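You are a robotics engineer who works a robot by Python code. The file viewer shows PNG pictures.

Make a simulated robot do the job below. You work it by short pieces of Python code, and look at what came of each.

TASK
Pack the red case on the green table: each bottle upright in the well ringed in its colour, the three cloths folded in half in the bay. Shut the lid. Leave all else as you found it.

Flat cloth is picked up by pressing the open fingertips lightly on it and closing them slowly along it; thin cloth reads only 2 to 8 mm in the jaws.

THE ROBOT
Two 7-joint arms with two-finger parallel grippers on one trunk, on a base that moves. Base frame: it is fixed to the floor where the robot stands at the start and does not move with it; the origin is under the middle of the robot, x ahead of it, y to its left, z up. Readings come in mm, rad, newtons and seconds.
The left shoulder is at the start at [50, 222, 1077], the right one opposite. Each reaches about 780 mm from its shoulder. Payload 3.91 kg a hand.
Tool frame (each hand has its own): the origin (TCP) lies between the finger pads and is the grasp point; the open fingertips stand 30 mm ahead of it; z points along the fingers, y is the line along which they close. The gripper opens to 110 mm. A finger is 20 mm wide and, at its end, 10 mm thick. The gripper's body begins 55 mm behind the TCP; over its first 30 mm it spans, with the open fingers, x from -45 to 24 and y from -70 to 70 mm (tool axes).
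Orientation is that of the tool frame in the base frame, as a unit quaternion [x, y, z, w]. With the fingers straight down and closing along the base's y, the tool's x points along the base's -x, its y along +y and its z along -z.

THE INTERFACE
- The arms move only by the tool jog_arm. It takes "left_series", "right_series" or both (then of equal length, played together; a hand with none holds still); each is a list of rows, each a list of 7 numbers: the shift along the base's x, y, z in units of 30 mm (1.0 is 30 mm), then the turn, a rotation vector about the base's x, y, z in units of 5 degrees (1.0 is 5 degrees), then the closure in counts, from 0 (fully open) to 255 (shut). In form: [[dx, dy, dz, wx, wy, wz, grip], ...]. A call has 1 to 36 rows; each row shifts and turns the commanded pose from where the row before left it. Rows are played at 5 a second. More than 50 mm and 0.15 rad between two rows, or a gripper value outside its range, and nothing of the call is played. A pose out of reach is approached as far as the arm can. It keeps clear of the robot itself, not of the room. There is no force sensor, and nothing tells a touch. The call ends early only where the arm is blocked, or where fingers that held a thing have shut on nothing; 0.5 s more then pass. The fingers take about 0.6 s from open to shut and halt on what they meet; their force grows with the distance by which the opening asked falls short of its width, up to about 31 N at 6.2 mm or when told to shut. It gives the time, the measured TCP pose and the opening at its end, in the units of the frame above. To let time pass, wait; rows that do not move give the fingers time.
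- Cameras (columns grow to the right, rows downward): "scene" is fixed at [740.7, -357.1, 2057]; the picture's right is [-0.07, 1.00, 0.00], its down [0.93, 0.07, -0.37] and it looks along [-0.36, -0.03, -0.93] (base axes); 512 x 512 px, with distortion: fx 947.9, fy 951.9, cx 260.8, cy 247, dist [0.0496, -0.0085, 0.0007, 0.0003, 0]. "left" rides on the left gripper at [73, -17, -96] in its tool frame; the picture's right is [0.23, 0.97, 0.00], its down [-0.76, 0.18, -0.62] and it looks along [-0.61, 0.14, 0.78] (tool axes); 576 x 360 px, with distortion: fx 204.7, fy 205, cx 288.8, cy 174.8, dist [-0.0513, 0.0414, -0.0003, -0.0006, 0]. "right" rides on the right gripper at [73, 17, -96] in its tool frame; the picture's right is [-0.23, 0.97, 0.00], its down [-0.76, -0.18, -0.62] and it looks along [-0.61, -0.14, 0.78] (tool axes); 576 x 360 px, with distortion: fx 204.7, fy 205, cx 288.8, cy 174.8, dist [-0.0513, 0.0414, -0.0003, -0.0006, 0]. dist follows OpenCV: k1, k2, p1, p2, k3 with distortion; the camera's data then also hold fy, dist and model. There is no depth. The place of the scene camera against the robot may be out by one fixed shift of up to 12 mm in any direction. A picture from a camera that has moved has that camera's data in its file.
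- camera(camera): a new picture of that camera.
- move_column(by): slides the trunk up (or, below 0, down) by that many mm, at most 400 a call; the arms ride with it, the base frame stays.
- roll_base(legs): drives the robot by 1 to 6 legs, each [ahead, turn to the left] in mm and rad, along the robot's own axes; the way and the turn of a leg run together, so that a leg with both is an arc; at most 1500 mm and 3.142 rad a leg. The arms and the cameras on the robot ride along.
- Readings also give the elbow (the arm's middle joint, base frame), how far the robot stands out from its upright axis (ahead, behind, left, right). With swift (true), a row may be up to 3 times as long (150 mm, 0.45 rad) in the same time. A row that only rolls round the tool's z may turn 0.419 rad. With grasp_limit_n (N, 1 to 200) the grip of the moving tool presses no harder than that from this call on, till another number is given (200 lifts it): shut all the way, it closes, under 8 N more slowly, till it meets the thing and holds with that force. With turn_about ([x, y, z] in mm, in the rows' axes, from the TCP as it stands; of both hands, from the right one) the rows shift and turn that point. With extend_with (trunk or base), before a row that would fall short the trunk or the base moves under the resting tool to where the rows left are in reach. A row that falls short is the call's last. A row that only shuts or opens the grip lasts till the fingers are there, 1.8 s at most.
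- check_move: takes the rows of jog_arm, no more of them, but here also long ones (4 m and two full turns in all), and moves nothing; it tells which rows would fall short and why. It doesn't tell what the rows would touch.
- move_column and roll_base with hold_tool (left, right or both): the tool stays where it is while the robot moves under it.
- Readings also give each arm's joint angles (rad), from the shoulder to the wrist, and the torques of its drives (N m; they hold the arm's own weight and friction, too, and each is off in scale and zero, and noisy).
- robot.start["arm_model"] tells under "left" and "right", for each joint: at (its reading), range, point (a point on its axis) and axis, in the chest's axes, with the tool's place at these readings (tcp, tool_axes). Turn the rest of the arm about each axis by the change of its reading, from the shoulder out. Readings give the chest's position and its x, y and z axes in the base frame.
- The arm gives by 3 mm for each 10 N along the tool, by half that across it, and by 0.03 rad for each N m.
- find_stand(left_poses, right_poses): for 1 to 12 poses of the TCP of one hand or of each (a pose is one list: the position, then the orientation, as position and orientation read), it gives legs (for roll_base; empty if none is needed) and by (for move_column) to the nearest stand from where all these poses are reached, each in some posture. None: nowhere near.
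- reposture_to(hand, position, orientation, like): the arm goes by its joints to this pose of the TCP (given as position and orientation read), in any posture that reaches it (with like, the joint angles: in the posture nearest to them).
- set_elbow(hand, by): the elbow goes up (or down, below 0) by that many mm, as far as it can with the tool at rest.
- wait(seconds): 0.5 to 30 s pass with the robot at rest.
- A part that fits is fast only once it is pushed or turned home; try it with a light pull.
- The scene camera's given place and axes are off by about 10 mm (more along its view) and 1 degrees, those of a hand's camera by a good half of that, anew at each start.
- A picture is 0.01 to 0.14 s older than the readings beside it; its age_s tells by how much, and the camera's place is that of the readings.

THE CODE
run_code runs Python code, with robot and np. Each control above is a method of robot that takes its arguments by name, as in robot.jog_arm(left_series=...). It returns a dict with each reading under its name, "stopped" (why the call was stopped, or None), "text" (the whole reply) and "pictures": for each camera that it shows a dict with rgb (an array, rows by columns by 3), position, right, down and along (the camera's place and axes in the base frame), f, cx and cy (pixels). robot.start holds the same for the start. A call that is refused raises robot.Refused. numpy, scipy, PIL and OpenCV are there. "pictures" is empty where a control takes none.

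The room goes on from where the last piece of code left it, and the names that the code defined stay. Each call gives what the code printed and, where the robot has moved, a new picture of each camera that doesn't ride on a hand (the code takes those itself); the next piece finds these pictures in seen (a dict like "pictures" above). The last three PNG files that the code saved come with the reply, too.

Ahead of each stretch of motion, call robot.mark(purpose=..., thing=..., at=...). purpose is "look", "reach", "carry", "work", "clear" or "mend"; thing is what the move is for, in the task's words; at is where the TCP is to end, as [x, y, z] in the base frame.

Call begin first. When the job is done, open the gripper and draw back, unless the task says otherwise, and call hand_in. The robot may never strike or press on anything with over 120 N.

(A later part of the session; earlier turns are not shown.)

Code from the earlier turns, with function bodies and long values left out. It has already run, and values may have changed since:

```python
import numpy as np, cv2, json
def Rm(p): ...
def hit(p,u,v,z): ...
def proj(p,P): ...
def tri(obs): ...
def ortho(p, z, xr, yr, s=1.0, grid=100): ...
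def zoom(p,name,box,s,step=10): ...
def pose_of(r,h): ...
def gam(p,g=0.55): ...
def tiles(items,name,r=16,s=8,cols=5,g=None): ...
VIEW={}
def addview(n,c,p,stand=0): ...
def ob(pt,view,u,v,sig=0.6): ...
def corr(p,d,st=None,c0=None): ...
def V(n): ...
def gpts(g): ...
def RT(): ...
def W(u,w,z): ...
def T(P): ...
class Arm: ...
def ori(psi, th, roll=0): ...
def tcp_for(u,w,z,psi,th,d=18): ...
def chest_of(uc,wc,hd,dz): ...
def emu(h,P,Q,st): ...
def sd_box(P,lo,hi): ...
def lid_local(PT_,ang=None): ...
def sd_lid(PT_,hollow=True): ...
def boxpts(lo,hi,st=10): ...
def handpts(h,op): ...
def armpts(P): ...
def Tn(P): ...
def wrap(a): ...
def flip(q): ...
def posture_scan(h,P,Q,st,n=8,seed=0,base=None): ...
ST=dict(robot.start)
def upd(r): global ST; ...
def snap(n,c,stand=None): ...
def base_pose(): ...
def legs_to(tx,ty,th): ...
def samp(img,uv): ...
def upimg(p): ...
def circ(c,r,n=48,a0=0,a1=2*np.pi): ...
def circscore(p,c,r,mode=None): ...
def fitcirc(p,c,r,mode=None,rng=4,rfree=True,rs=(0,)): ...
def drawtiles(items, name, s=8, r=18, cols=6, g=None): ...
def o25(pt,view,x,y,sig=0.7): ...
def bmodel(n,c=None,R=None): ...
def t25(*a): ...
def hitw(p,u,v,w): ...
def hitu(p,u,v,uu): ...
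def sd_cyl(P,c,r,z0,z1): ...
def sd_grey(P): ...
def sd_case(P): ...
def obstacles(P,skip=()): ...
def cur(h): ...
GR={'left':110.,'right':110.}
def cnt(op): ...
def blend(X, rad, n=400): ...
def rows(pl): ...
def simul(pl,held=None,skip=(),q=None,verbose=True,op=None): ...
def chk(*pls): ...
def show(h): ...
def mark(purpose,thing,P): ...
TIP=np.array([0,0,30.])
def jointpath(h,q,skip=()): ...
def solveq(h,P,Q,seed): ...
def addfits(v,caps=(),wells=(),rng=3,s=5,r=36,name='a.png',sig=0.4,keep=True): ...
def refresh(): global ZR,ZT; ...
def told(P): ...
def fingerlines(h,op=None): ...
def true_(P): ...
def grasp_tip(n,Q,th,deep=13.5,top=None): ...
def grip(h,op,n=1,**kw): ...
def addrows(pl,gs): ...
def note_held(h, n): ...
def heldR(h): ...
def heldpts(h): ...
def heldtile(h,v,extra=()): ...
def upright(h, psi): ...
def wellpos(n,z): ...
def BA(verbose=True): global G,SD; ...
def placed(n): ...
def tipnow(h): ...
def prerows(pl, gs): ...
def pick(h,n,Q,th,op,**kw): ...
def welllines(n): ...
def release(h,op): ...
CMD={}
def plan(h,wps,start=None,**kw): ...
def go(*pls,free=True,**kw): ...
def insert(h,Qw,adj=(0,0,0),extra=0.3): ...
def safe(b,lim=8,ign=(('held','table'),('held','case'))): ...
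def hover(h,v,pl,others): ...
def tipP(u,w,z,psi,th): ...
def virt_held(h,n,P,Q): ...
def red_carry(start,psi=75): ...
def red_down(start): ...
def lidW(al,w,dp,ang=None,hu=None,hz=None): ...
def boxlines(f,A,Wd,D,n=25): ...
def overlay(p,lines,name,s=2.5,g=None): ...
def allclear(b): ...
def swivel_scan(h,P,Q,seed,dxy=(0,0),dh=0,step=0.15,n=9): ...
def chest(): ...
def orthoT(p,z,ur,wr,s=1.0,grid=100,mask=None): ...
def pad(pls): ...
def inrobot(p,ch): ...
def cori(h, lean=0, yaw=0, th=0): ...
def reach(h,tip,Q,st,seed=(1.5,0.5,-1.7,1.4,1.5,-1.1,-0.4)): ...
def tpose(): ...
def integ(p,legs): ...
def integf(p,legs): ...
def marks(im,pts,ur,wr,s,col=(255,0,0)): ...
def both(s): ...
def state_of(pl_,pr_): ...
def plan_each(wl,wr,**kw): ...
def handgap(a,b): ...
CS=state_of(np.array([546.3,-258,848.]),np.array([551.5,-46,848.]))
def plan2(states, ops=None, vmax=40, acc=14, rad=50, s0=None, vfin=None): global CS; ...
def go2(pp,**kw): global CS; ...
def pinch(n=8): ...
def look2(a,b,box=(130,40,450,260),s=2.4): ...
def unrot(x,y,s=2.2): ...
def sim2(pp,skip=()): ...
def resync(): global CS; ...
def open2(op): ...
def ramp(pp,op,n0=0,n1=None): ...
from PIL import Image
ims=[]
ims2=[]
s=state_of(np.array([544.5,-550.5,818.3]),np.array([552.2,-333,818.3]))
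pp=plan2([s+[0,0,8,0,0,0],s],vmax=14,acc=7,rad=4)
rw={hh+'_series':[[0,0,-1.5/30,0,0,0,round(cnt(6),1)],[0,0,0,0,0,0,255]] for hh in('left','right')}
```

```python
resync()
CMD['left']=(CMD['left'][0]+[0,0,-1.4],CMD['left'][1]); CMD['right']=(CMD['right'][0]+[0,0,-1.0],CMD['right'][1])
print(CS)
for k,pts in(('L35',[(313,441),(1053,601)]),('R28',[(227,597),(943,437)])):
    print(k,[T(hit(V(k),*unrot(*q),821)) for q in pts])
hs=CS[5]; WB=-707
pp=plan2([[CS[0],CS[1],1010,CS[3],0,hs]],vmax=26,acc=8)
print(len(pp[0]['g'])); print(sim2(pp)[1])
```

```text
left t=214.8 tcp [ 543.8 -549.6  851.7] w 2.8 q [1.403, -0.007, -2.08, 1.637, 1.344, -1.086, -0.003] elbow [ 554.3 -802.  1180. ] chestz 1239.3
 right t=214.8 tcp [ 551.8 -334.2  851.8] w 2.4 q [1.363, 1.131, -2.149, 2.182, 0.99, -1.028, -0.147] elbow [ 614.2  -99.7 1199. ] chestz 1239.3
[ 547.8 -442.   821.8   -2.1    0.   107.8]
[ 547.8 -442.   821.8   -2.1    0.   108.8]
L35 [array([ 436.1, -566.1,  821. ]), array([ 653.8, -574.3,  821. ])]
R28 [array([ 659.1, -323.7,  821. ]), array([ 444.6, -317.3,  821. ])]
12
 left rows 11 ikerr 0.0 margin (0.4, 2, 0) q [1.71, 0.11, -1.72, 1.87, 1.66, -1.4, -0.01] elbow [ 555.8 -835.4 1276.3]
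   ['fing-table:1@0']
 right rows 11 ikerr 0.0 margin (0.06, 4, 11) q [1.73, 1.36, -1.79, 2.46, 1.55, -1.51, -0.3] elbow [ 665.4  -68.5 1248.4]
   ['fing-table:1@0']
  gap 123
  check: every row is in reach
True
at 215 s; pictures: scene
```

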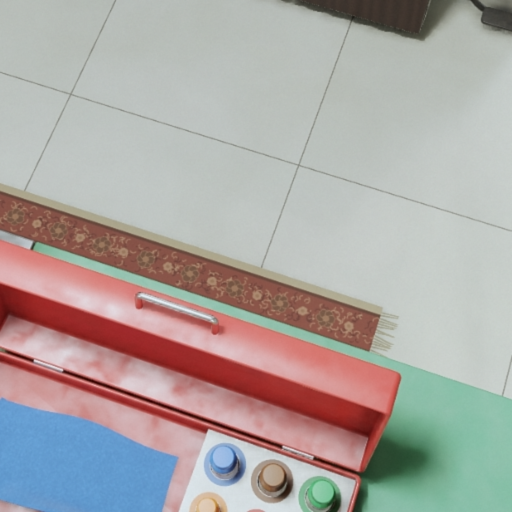

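```python
CS[5]=107.8; hs=108.3
pp=plan2([[CS[0],CS[1],960,CS[3],0,hs,25],[480,-600,1005,0,5,hs,70],[400,WB,1015,0,14,hs,60],[240,WB,1012,0,28,hs,40],[196,WB,962,0,32,hs]],vmax=30,acc=7)
print(len(pp[0]['g'])); b,ok=sim2(pp); print(ok)
for i in range(0,len(pp[0]['g']),2): print(i,T(pp[0]['P'][i]+pp[0]['Q'][i].apply(TIP)),T(pp[1]['P'][i]+pp[1]['Q'][i].apply(TIP)))
```

```text
29
 left rows 28 ikerr 0.0 margin (0.4, 2, 0) q [1.46, 0.37, -1.71, 0.92, 1.32, -0.87, -1.03] elbow [ 579.4 -909.5 1206. ]
   ['fing-table:1@0']
 right rows 28 ikerr 0.0 margin (0.1, 4, 8) q [1.48, 0.07, -1.77, 0.89, 1.12, -1.07, -0.43] elbow [ 491.7 -380.5 1208.8]
   ['fing-table:1@0']
  gap 123
  check: every row is in reach
True
0 [ 543.8 -549.7  820.3] [ 551.7 -334.2  820.8]
2 [ 543.8 -549.7  837.5] [ 551.7 -334.2  837.7]
4 [ 543.8 -549.9  880.6] [ 551.8 -334.   880.6]
6 [ 543.8 -550.1  933.4] [ 551.8 -333.8  933.4]
8 [ 538.7 -562.8  962. ] [ 546.  -346.3  962. ]
10 [ 522.5 -603.1  975. ] [ 527.8 -386.5  975. ]
12 [ 501.7 -654.4  989.6] [ 504.4 -437.8  989.6]
14 [ 476.9 -705.  1001.6] [ 477.7 -488.4 1001.6]
16 [ 445.9 -753.8 1009.2] [ 445.9 -537.2 1009.2]
18 [ 405.8 -796.7 1013.1] [ 405.8 -580.1 1013.1]
20 [ 350.5 -815.  1014. ] [ 350.5 -598.4 1014. ]
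22 [ 290.1 -815.3 1012.9] [ 290.1 -598.7 1012.9]
24 [ 236.5 -815.3 1001.2] [ 236.5 -598.7 1001.2]
26 [ 206.  -815.3  973.4] [ 206.  -598.7  973.4]
28 [ 196.  -815.3  962. ] [ 196.  -598.7  962. ]
at 215 s; pictures: scene
```

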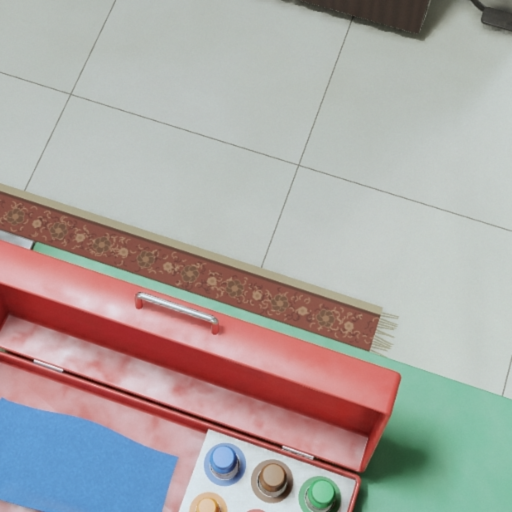

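```python
mark('carry','yellow cloth',pp[0]['P'][-1])
go2(pp)
look2('L36','R29')
```

```text
left t=220.8 tcp [ 212.2 -814.5  987.3] w 2.8 q [1.518, 0.367, -1.836, 0.925, 1.41, -0.817, -1.011] elbow [ 576.8 -907.8 1219. ] chestz 1238.5
   off by [ 0.3  0.8 -0.1] [0.  0.  0.2]
 right t=220.8 tcp [ 211.6 -597.5  987. ] w 2.4 q [1.524, 0.065, -1.859, 0.888, 1.199, -1.031, -0.415] elbow [ 490.7 -381.  1219. ] chestz 1238.5
   off by [-0.3  1.2 -0.4] [-0.1 -0.2  0.1]
at 221 s; pictures: scene, a.png, b.png
```

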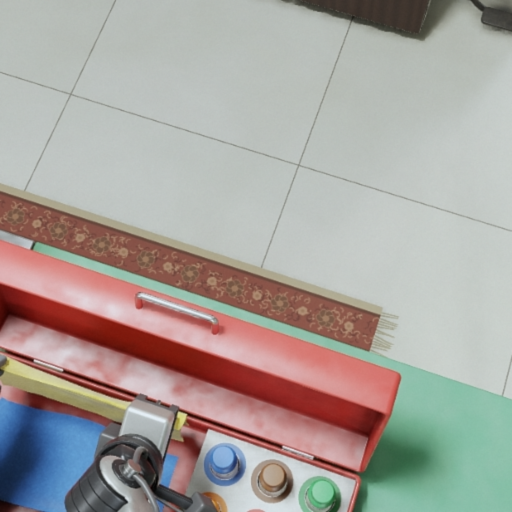

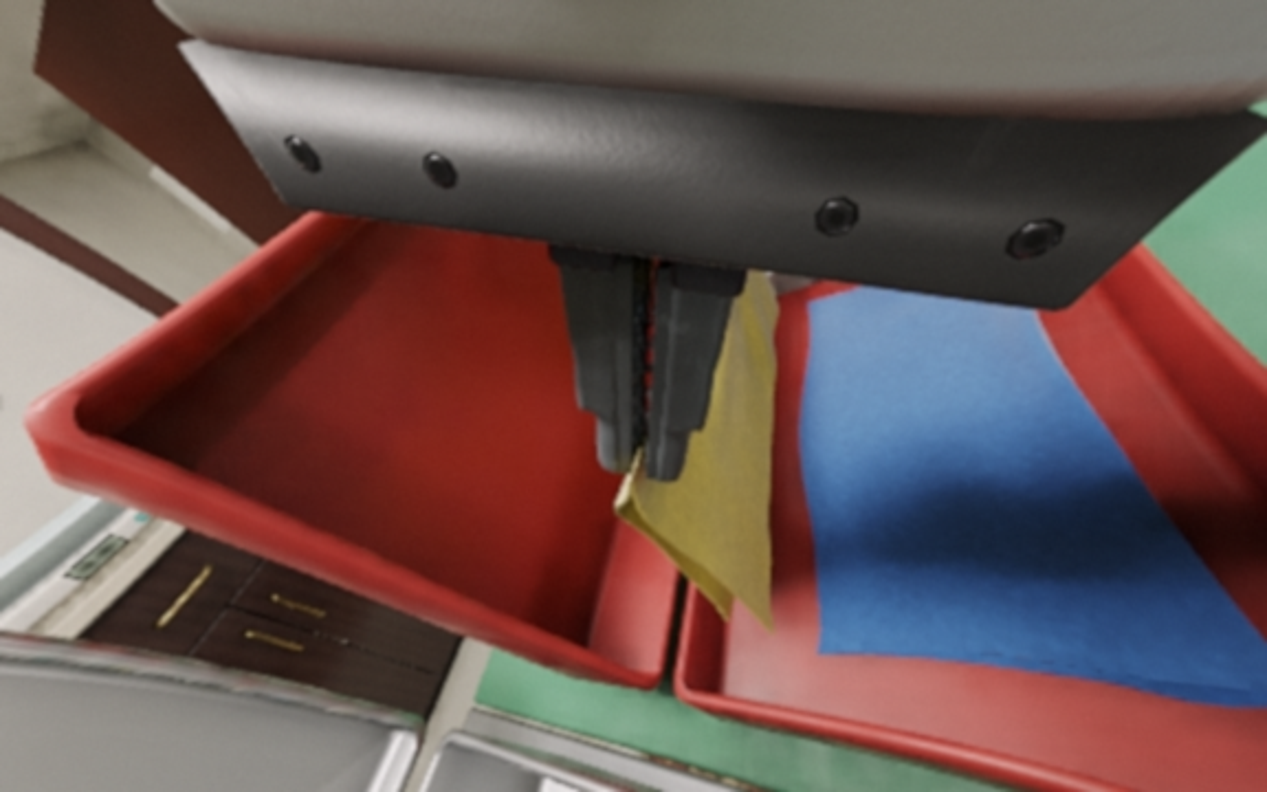

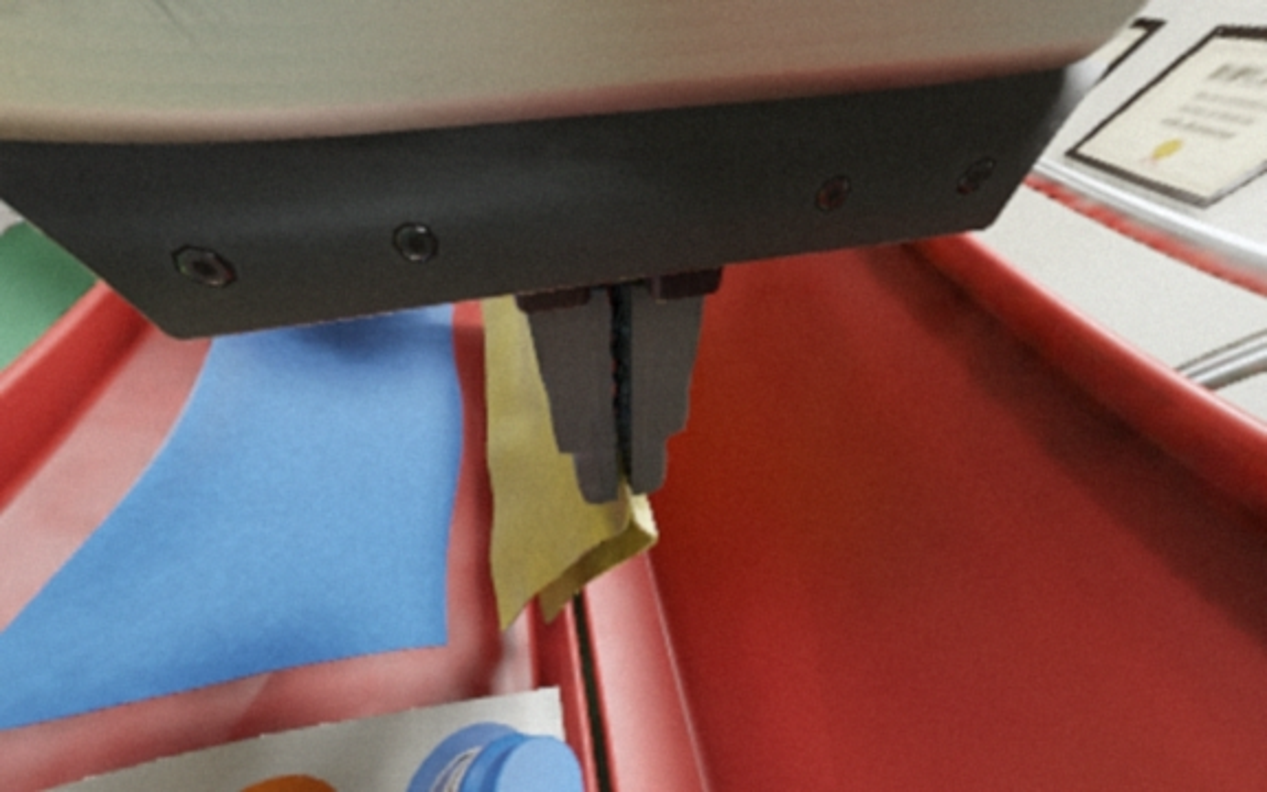

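```python
for k,pts in(('L36',[(728,618),(772,630)]),('R29',[(548,622),(503,632)])):
    for z in (850,856): print(k,z,[T(hit(V(k),*unrot(*q),z)) for q in pts])
for k,pts in(('L36',[(820,653),(800,420)]),('R29',[(446,644),(463,420)])):
    print(k,[T(hit(V(k),*unrot(*q),829)) for q in pts])
pp=plan2([[197,WB,941,0,33,hs,10],[222,WB,920,0,33,hs,25],[270,WB,881,0,32,hs,25],[308,WB,853,0,24,hs,15],[321,WB,843,0,20,hs]],vmax=17,acc=6)
print(len(pp[0]['g'])); b,ok=sim2(pp); print(ok)
```

```text
L36 850 [array([ 180.4, -830.6,  850. ]), array([ 201.2, -834.1,  850. ])]
L36 856 [array([ 183.1, -832.3,  856. ]), array([ 203.2, -835.7,  856. ])]
R29 850 [array([ 173.1, -587.9,  850. ]), array([ 195. , -584.9,  850. ])]
R29 856 [array([ 175.9, -586. ,  856. ]), array([ 197.2, -583.1,  856. ])]
L36 [array([ 215.9, -836.2,  829. ]), array([ 206.6, -702.8,  829. ])]
R29 [array([ 214. , -587.6,  829. ]), array([ 207. , -720.9,  829. ])]
14
 left rows 13 ikerr 0.0 margin (0.68, 3, 8) q [1.35, 0.56, -1.87, 1.31, 1.21, -0.86, -0.76] elbow [ 613.8 -957.2 1175.8]
   ['fing-case:12@13', 'fing-table:20@13']
 right rows 13 ikerr 0.0 margin (0.46, 2, 1) q [1.32, 0.16, -1.86, 1.22, 1.07, -1.1, -0.16] elbow [ 497.7 -352.  1160.1]
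   ['fing-case:12@13', 'fing-table:20@13']
  gap 125
  check: every row is in reach
True
at 221 s; pictures: scene
```

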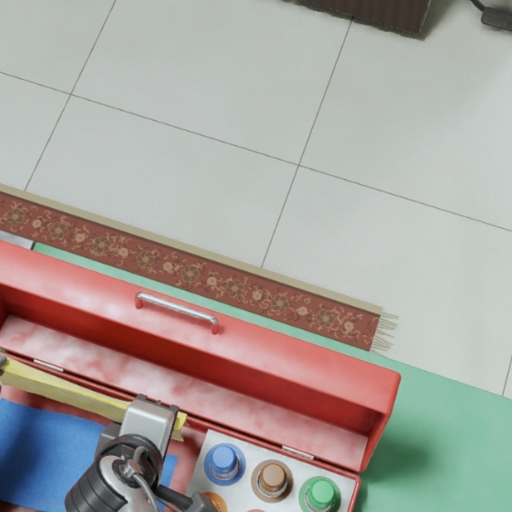

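```python
pp=plan2([[198,WB,941,0,33,hs,10],[223,WB,920,0,33,hs,25],[270,WB,881,0,32,hs,25],[305,WB,854,0,24,hs,15],[318,WB,843,0,20,hs]],vmax=17,acc=6)
b,ok=sim2(pp)
if ok:
    mark('carry','yellow cloth',pp[0]['P'][-1])
    go2(pp)
    look2('L37','R30')
```

```text
left rows 13 ikerr 0.0 margin (0.68, 3, 9) q [1.35, 0.55, -1.87, 1.29, 1.22, -0.86, -0.77] elbow [ 612.4 -955.2 1175.3]
   ['fing-case:14@13', 'fing-table:20@13']
 right rows 13 ikerr 0.0 margin (0.46, 2, 2) q [1.32, 0.16, -1.85, 1.2, 1.07, -1.1, -0.17] elbow [ 497.8 -353.2 1159.9]
   ['fing-case:14@13', 'fing-table:20@13']
  gap 125
  check: every row is in reach
 left t=224.4 tcp [ 328.3 -815.4  871. ] w 2.8 q [1.424, 0.525, -2.002, 1.286, 1.295, -0.796, -0.745] elbow [ 604.8 -950.  1192. ] chestz 1239.4
   off by [ 0.  -0.1 -0.2] [-0.1 -0.2  0.1]
 right t=224.4 tcp [ 328.1 -598.5  870. ] w 2.4 q [1.382, 0.131, -1.967, 1.197, 1.152, -1.033, -0.136] elbow [ 494.4 -360.3 1176. ] chestz 1239.4
   off by [-0.2  0.2 -1.2] [ 0.1  0.  -0. ]
at 225 s; pictures: scene, a.png, b.png
```

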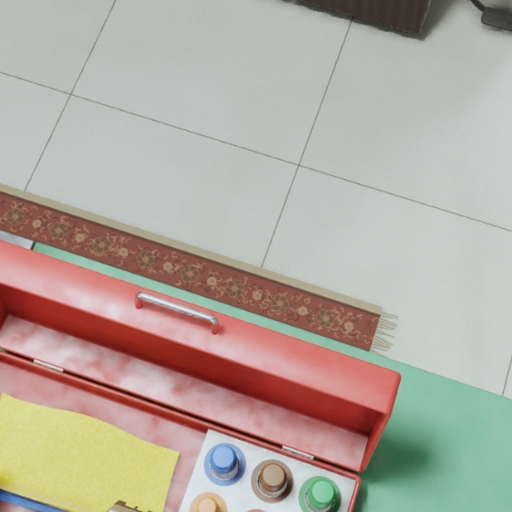

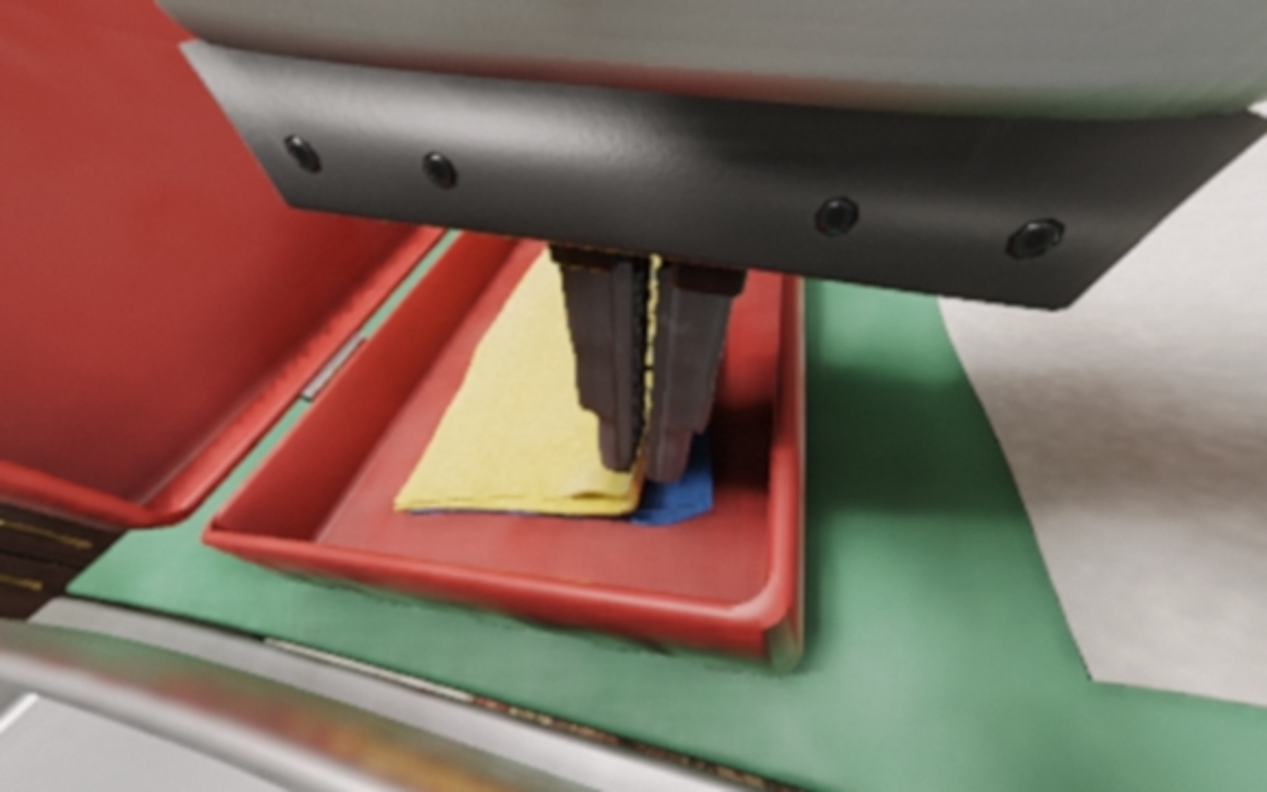

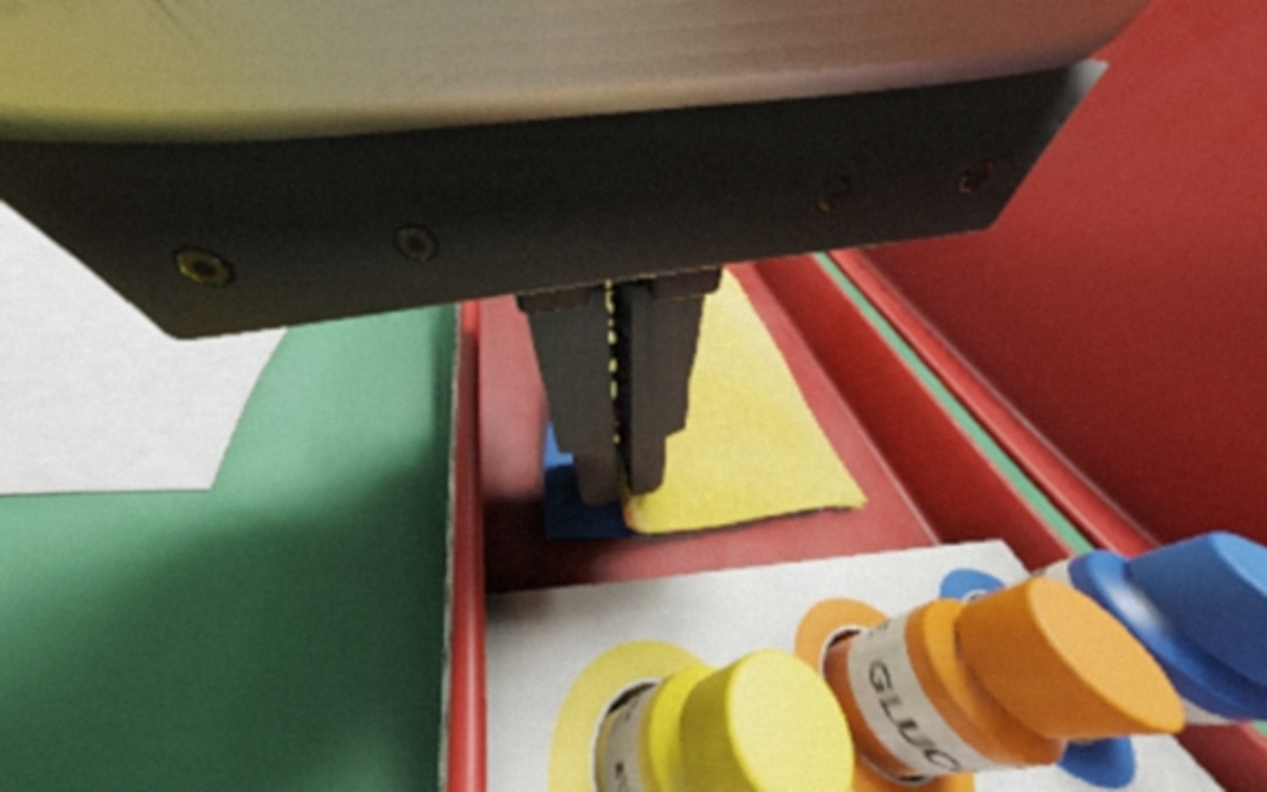

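```python
pp=plan2([[332,WB,883,0,20,hs,20],[357,WB-3,935,0,10,hs]],ops=13,vmax=22,acc=8)
mark('clear','yellow cloth',pp[0]['P'][-1])
open2(13.)
pp=plan2([[332,WB,883,0,20,hs,20],[357,WB-3,935,0,10,hs]],ops=13,vmax=22,acc=8)
b,ok=sim2(pp)
if ok:
    go2(pp); look2('L38','R31')
```

```text
12.8 13.6
 left rows 7 ikerr 0.0 margin (0.57, 3, 0) q [1.59, 0.64, -1.89, 1.47, 1.49, -1.13, -0.84] elbow [ 621.  -976.7 1237.1]
   ['fing-case:8@0', 'fing-table:18@0']
 right rows 7 ikerr 0.0 margin (0.54, 2, 0) q [1.52, 0.22, -1.79, 1.38, 1.39, -1.29, -0.22] elbow [ 487.7 -336.8 1219.6]
   ['fing-case:8@0', 'fing-table:18@0']
  gap 125
  check: every row is in reach
 left t=227.4 tcp [ 362.4 -818.7  964.5] w 12.8 q [1.613, 0.637, -1.927, 1.478, 1.51, -1.108, -0.833] elbow [ 620.2 -975.8 1243. ] chestz 1239.5
   off by [ 0.2 -0.4 -0. ] [0.  0.3 0.1]
 right t=227.4 tcp [ 362.2 -601.7  964.4] w 13.6 q [1.548, 0.208, -1.836, 1.375, 1.428, -1.262, -0.22] elbow [ 487.6 -339.3 1228. ] chestz 1239.5
   off by [ 0.   0.  -0.1] [ 0.  -0.3  0.1]
at 227 s; pictures: scene, a.png, b.png
```

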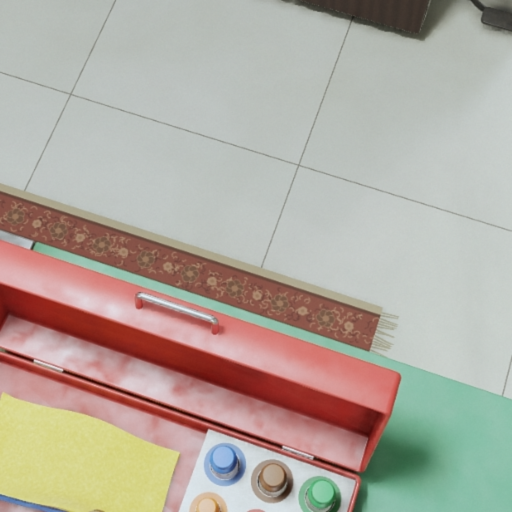

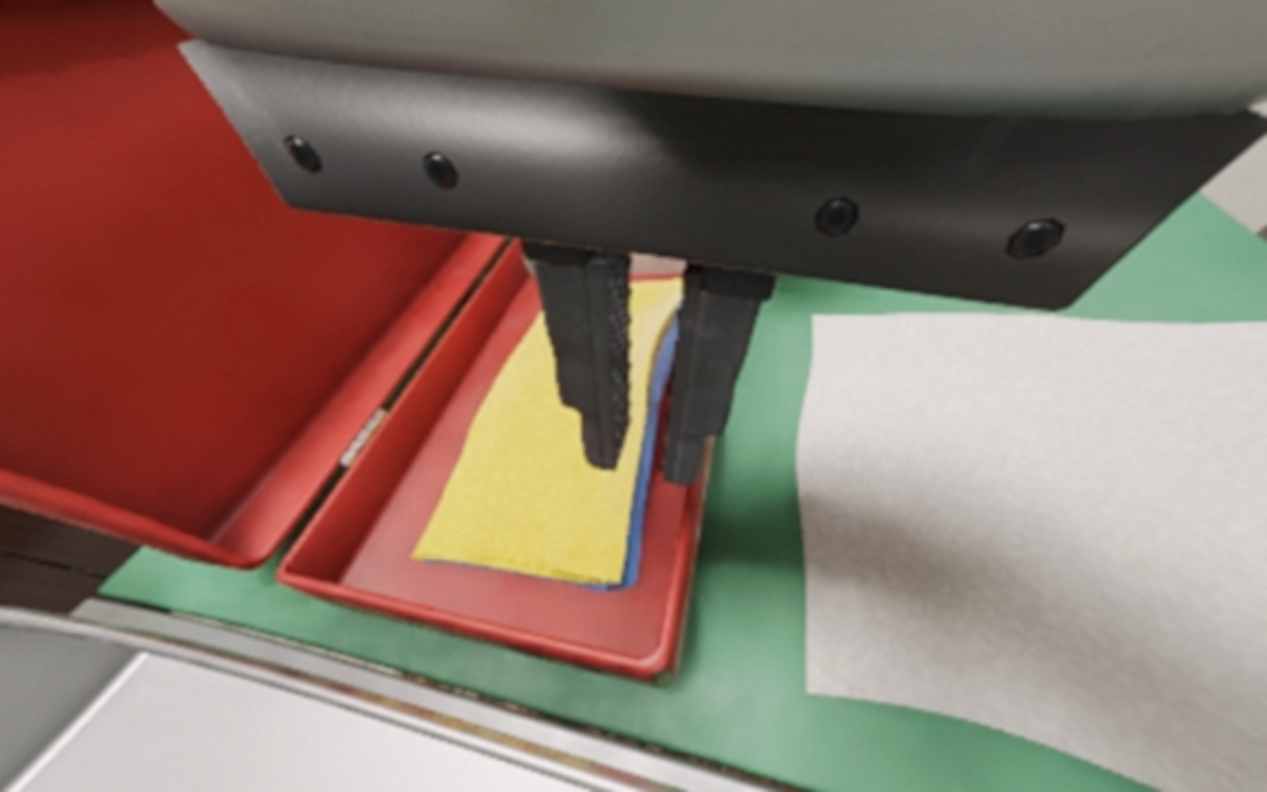

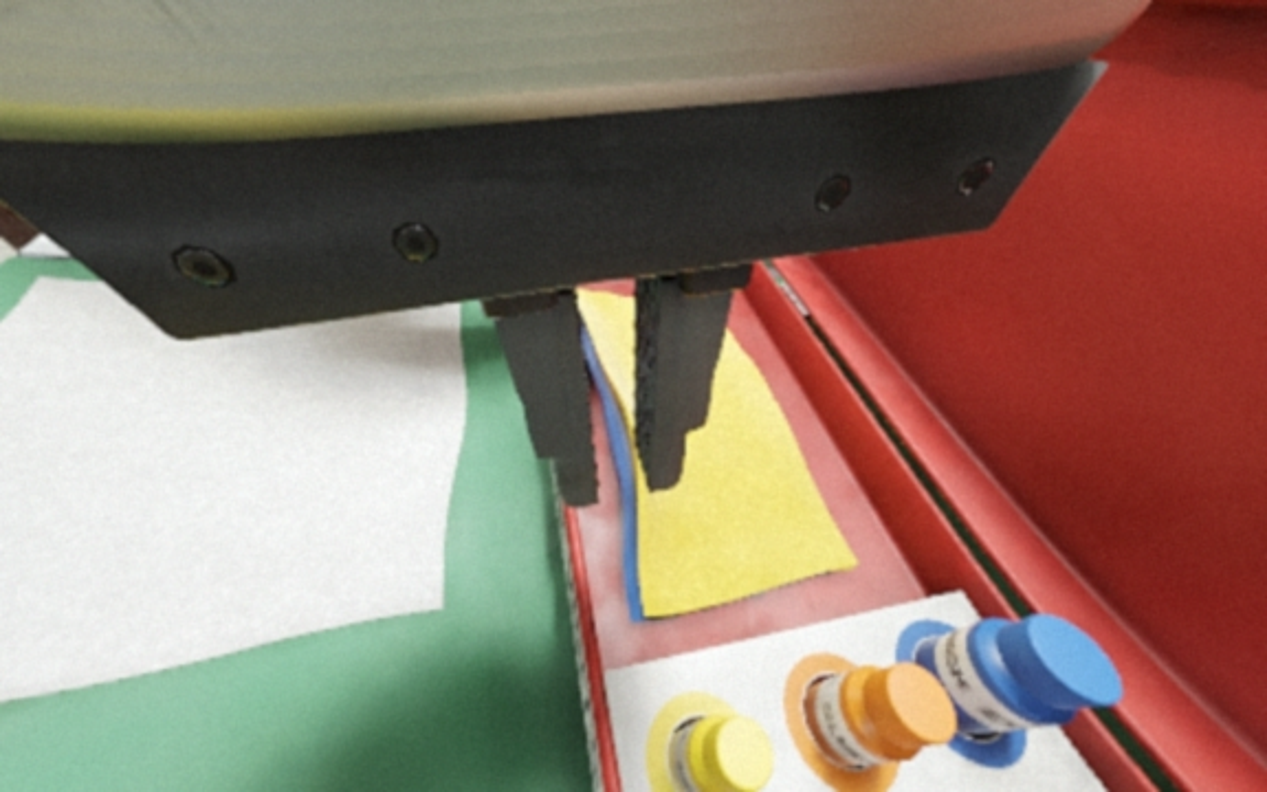

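```python
a=orthoT(V('L38'),821,(380,720),(-940,-560),s=2,grid=50); b=orthoT(V('R31'),821,(380,720),(-940,-560),s=2,grid=50)
Image.fromarray(np.hstack([a,b])).save('a.png')
s=state_of(np.array([544.,-839,846]),np.array([550.5,-623,846])); print(s)
pp=ramp(plan2([[470,s[1],925,s[3],2,s[5],60],[s[0],s[1],885,s[3],0,s[5],30],s],vmax=36,acc=10),44)
print(len(pp[0]['g']), sim2(pp)[1])
```

```text
[ 547.2 -731.   846.    -1.7    0.   108. ]
 left rows 11 ikerr 0.0 margin (0.48, 4, 8) q [1.43, 0.97, -2.02, 1.99, 1.24, -1.09, -0.62] elbow [  699.9 -1038.8  1204.4]
   ['fing-table:27@11']
 right rows 11 ikerr 0.0 margin (0.55, 2, 11) q [1.33, 0.15, -1.92, 1.75, 1.25, -1.25, 0.3] elbow [ 497.4 -356.2 1162.6]
   ['fing-table:27@11']
  gap 124
  check: every row is in reach
12 True
at 227 s; pictures: scene, a.png
```

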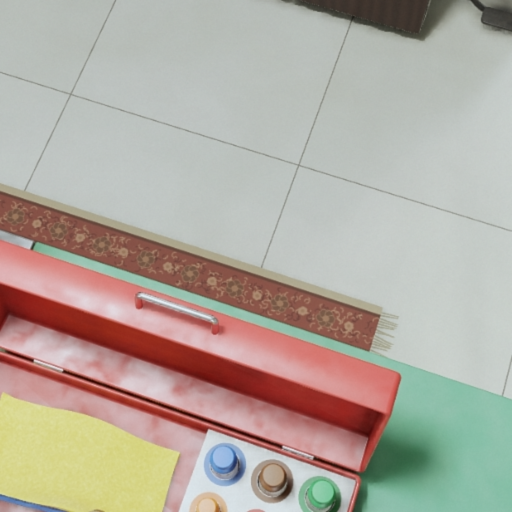

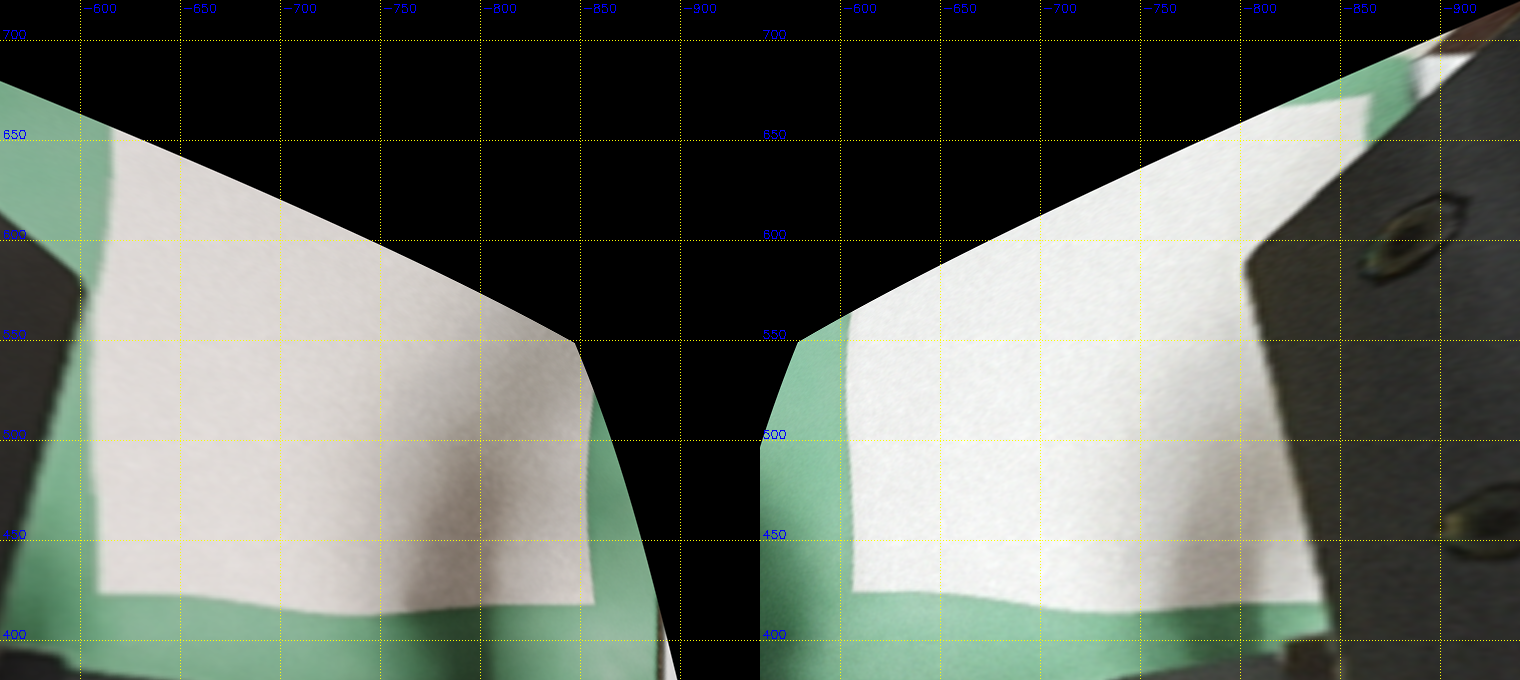

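```python
import itertools
names=list(VIEWS.keys()) if 'VIEWS' in globals() else None
print(names)
E=W(700,-1080,1170)
if names:
  good=[]
  for k in names:
    p=V(k); X=(E-p['position'])@Rm(p).T
    uv=proj(p,E[None])[0]
    if X[2]>100 and np.hypot(X[0],X[1])<1.5*X[2] and 0<uv[0]<p['rgb'].shape[1] and 0<uv[1]<p['rgb'].shape[0]: good.append((k,np.round(uv),np.round(T(p['position']))))
  for g in good: print(g)
```

```text
None
at 227 s; pictures: none, as the robot has not moved
```

```python
good=[]
for k in VIEW:
    p=V(k); X=(E-p['position'])@Rm(p).T
    uv=proj(p,E[None])[0]
    if X[2]>100 and np.hypot(X[0],X[1])<1.5*X[2] and 0<uv[0]<p['rgb'].shape[1] and 0<uv[1]<p['rgb'].shape[0]: good.append((k,np.round(uv),np.round(T(p['position']))))
for g in good: print(g)
ims=[]
for k,uv,_ in good[-9:]:
    p=V(k); im=p['rgb'].copy()
    for z in (820,900,1000,1100,1170,1250):
        q=proj(p,W(700,-1080,z)[None])[0]; cv2.circle(im,(int(q[0]),int(q[1])),3,(255,0,255),-1)
    im=cv2.resize(im,(576,360)); cv2.putText(im,k,(5,20),0,0.7,(255,255,0),2); ims.append(im)
while len(ims)%3: ims.append(np.zeros_like(ims[0]))
Image.fromarray(np.vstack([np.hstack(ims[i:i+3]) for i in range(0,len(ims),3)])).save('a.png')
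```

```text
('R1', array([131., 315.]), array([-146., -566., 1407.]))
('R2', array([265., 310.]), array([ -39., -786., 1408.]))
('L17', array([210., 325.]), array([ 250., -308.,  988.]))
('L20', array([200., 338.]), array([ 169., -111., 1117.]))
('R3', array([230., 267.]), array([ -26., -712., 1316.]))
('R4', array([381., 348.]), array([ -39., -761.,  989.]))
('R10', array([208., 292.]), array([ -64., -598.,  936.]))
('R11', array([204., 298.]), array([ -32., -599.,  918.]))
('L21', array([220., 303.]), array([ 169., -201., 1237.]))
('L23', array([258., 306.]), array([1459., -346., 1237.]))
at 227 s; pictures: a.png
```

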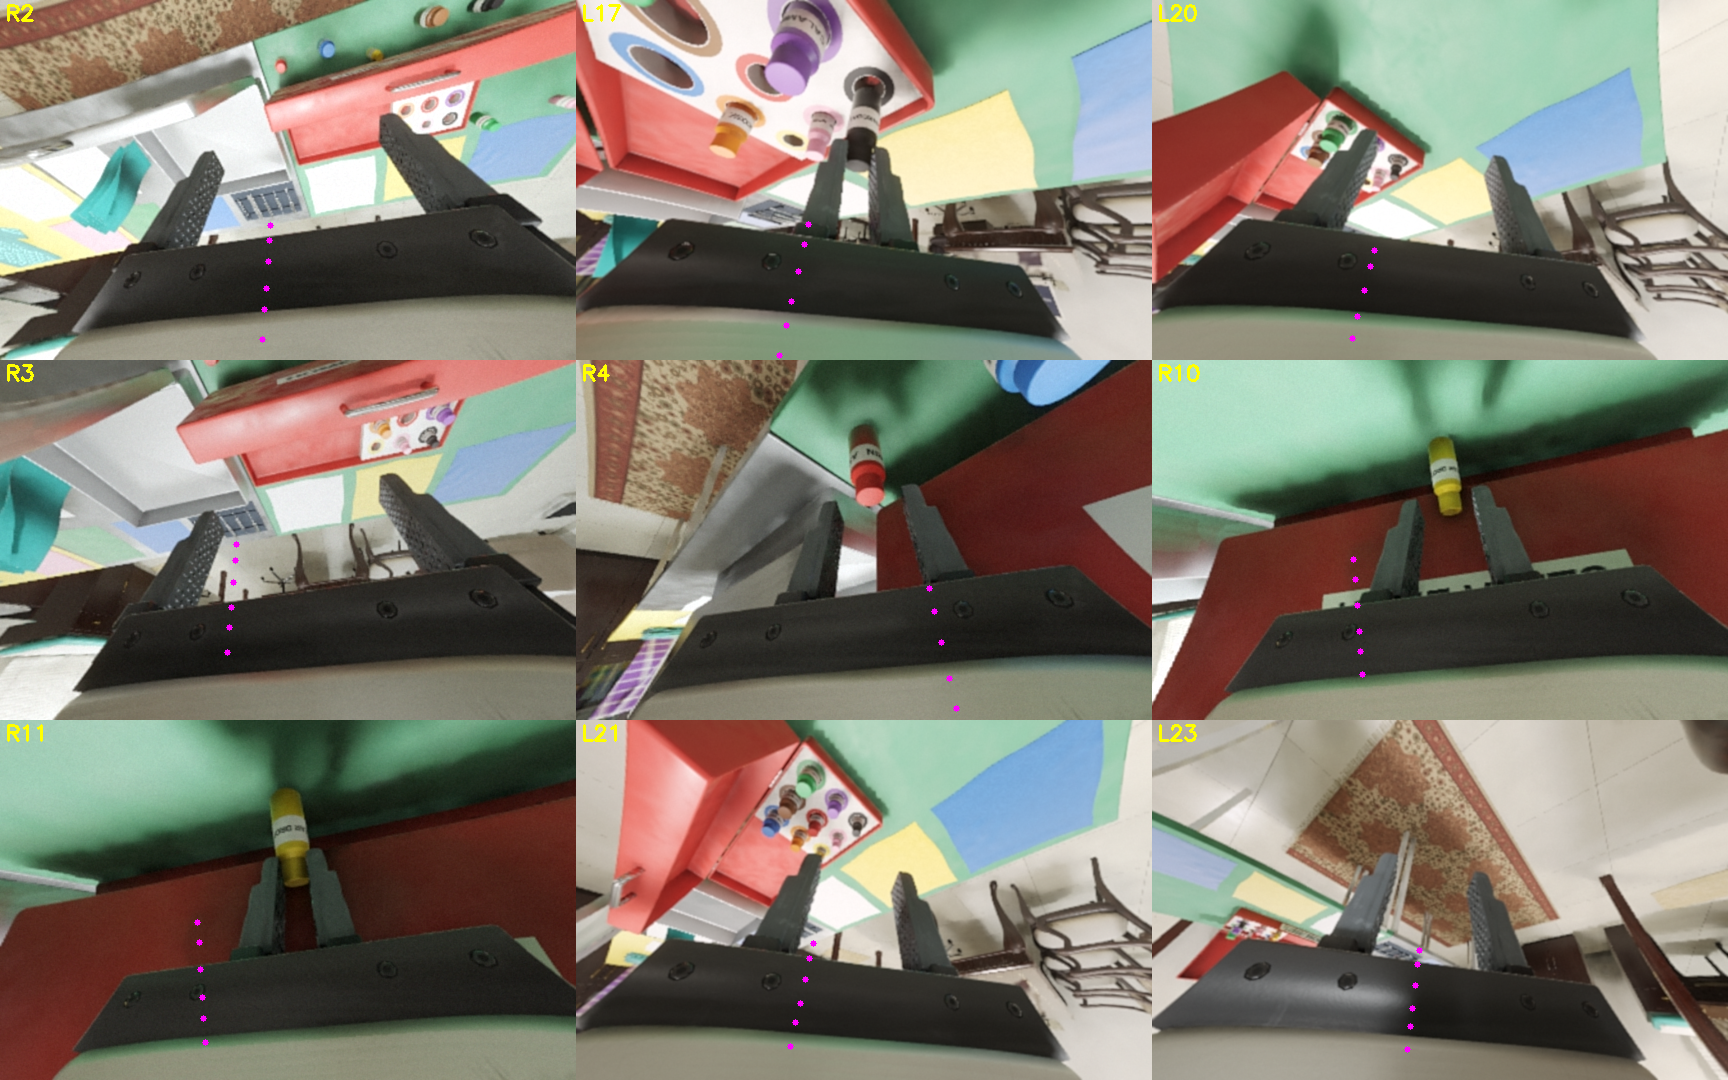

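```python
mark('reach','white cloth',pp[0]['P'][-1])
go2(pp)
snap('L39','left'); snap('R32','right')
a=orthoT(V('L39'),821,(380,720),(-920,-620),s=2.4,grid=50); b=orthoT(V('R32'),821,(380,720),(-840,-540),s=2.4,grid=50)
Image.fromarray(np.hstack([b,a])).save('a.png')
```

```text
left t=229.9 tcp [ 544.3 -839.4  875.7] w 43.6 q [1.489, 0.942, -2.115, 1.983, 1.248, -1.042, -0.597] elbow [  692.4 -1036.   1217. ] chestz 1242.4
   off by [ 0.3 -0.4 -0.3] [-0.1  0.1  0.1]
 right t=229.9 tcp [ 551.  -623.2  875.8] w 44.4 q [1.354, 0.133, -1.953, 1.749, 1.262, -1.216, 0.312] elbow [ 496.3 -359.8 1171. ] chestz 1242.4
   off by [ 0.5 -0.2 -0.2] [0.  0.3 0.1]
at 230 s; pictures: scene, a.png
```

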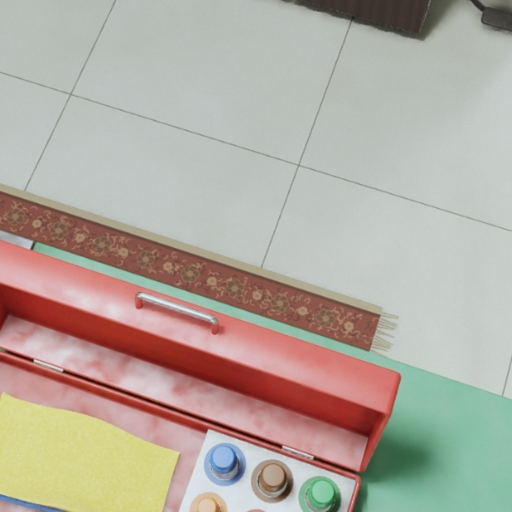

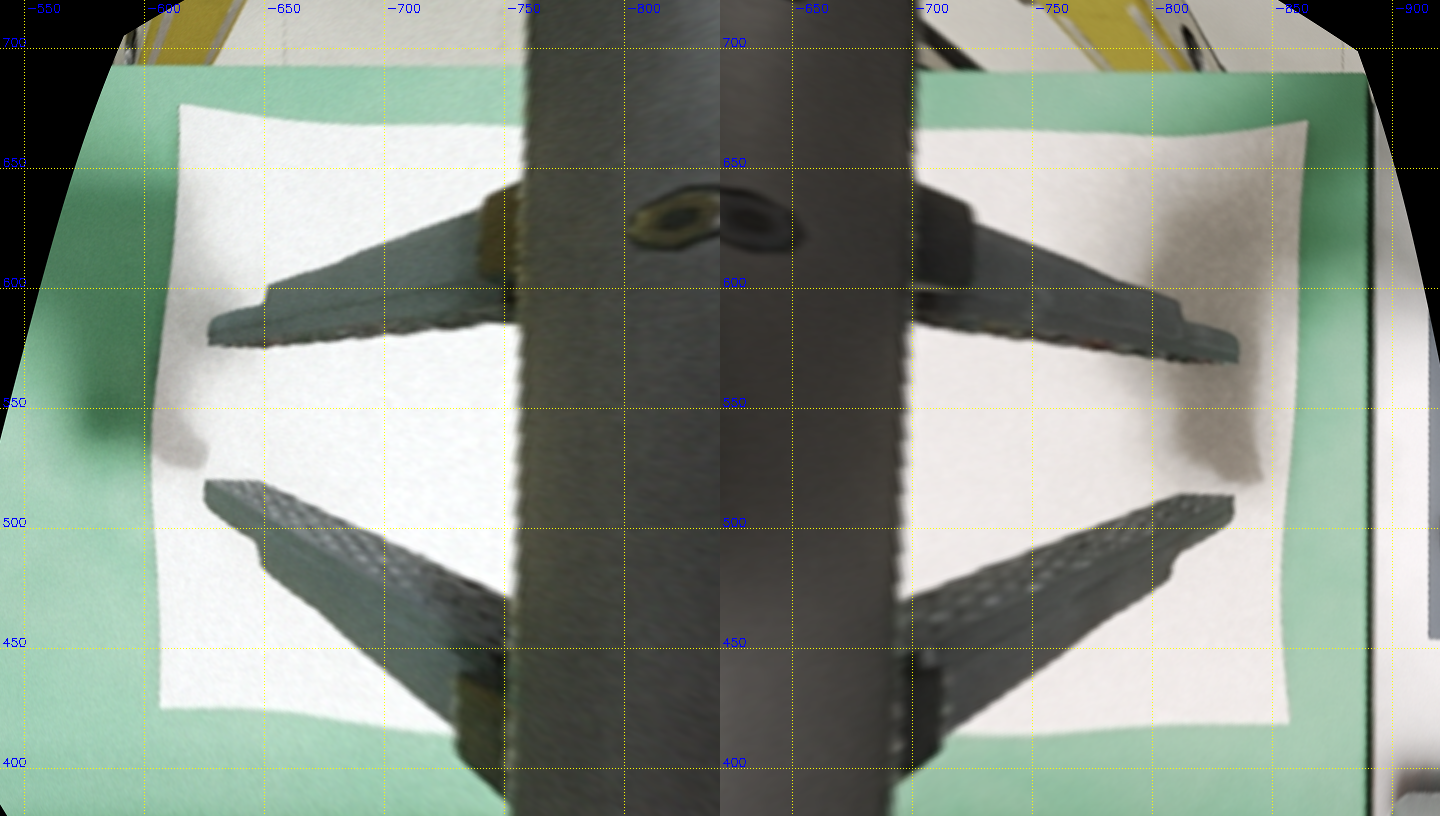

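```python
s=state_of(np.array([544.3,-840,818.3]),np.array([550.8,-623,818.3])); print(s)
pp=plan2([s+[0,0,8,0,0,0],s],vmax=14,acc=7,rad=4)
print(chk(*pp), len(pp[0]['g']))
mark('reach','white cloth',pp[0]['P'][-1])
go2(pp,free=False)
mark('work','white cloth',pp[0]['P'][-1])
r=pinch()
if r.get('stopped'):
    for hh in CMD: CMD[hh]=cur(hh)
    if max(ST['left_gripper_width'],ST['right_gripper_width'])>5:
        r=upd(robot.jog_arm(**{hh+'_series':[[0,0,-1.5/30,0,0,0,255],[0,0,0,0,0,0,255]] for hh in CMD}))
        for hh in CMD: CMD[hh]=(CMD[hh][0]+np.array([0,0,-1.5]),CMD[hh][1]); show(hh)
look2('L40','R33')
```

```text
[ 547.5 -731.5  818.3   -1.7    0.   108.5]
  check: every row is in reach
every row is in reach 5
 left t=231.1 tcp [ 544.7 -840.1  851.7] w 44.0 q [1.461, 0.906, -2.154, 1.932, 1.22, -0.986, -0.581] elbow [  684.6 -1029.8  1207. ] chestz 1239.5
   off by [ 0.4 -0.1  3.4] [-0.3  0.2  0.1]
 right t=231.1 tcp [ 551.  -622.8  851.8] w 44.4 q [1.326, 0.113, -1.993, 1.696, 1.251, -1.173, 0.297] elbow [ 498.8 -365.3 1160. ] chestz 1239.5
   off by [0.2 0.2 3.5] [ 0.1 -0.1  0.1]
STOPPED: stopped in row 4 (right hand): the held thing left the tool; the commanded pose is now the measured one
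 left t=233.4 tcp [ 542.4 -839.7  852.1] w 23.2 q [1.461, 0.906, -2.149, 1.93, 1.223, -0.984, -0.585] elbow [  684.6 -1029.8  1207. ] chestz 1239.0
 right t=233.4 tcp [ 551.  -623.6  852.1] w 22.4 q [1.326, 0.113, -1.991, 1.702, 1.246, -1.173, 0.302] elbow [ 498.6 -364.3 1159. ] chestz 1239.0
 left t=234.4 tcp [ 542.4 -839.2  851.8] w 2.4 q [1.459, 0.902, -2.149, 1.927, 1.225, -0.986, -0.585] elbow [  683.3 -1029.1  1206. ] chestz 1239.3
 right t=234.4 tcp [ 551.5 -623.6  851.9] w 2.4 q [1.325, 0.113, -1.991, 1.702, 1.243, -1.173, 0.305] elbow [ 498.8 -365.3 1159. ] chestz 1239.3
at 234 s; pictures: scene, a.png, b.png
```

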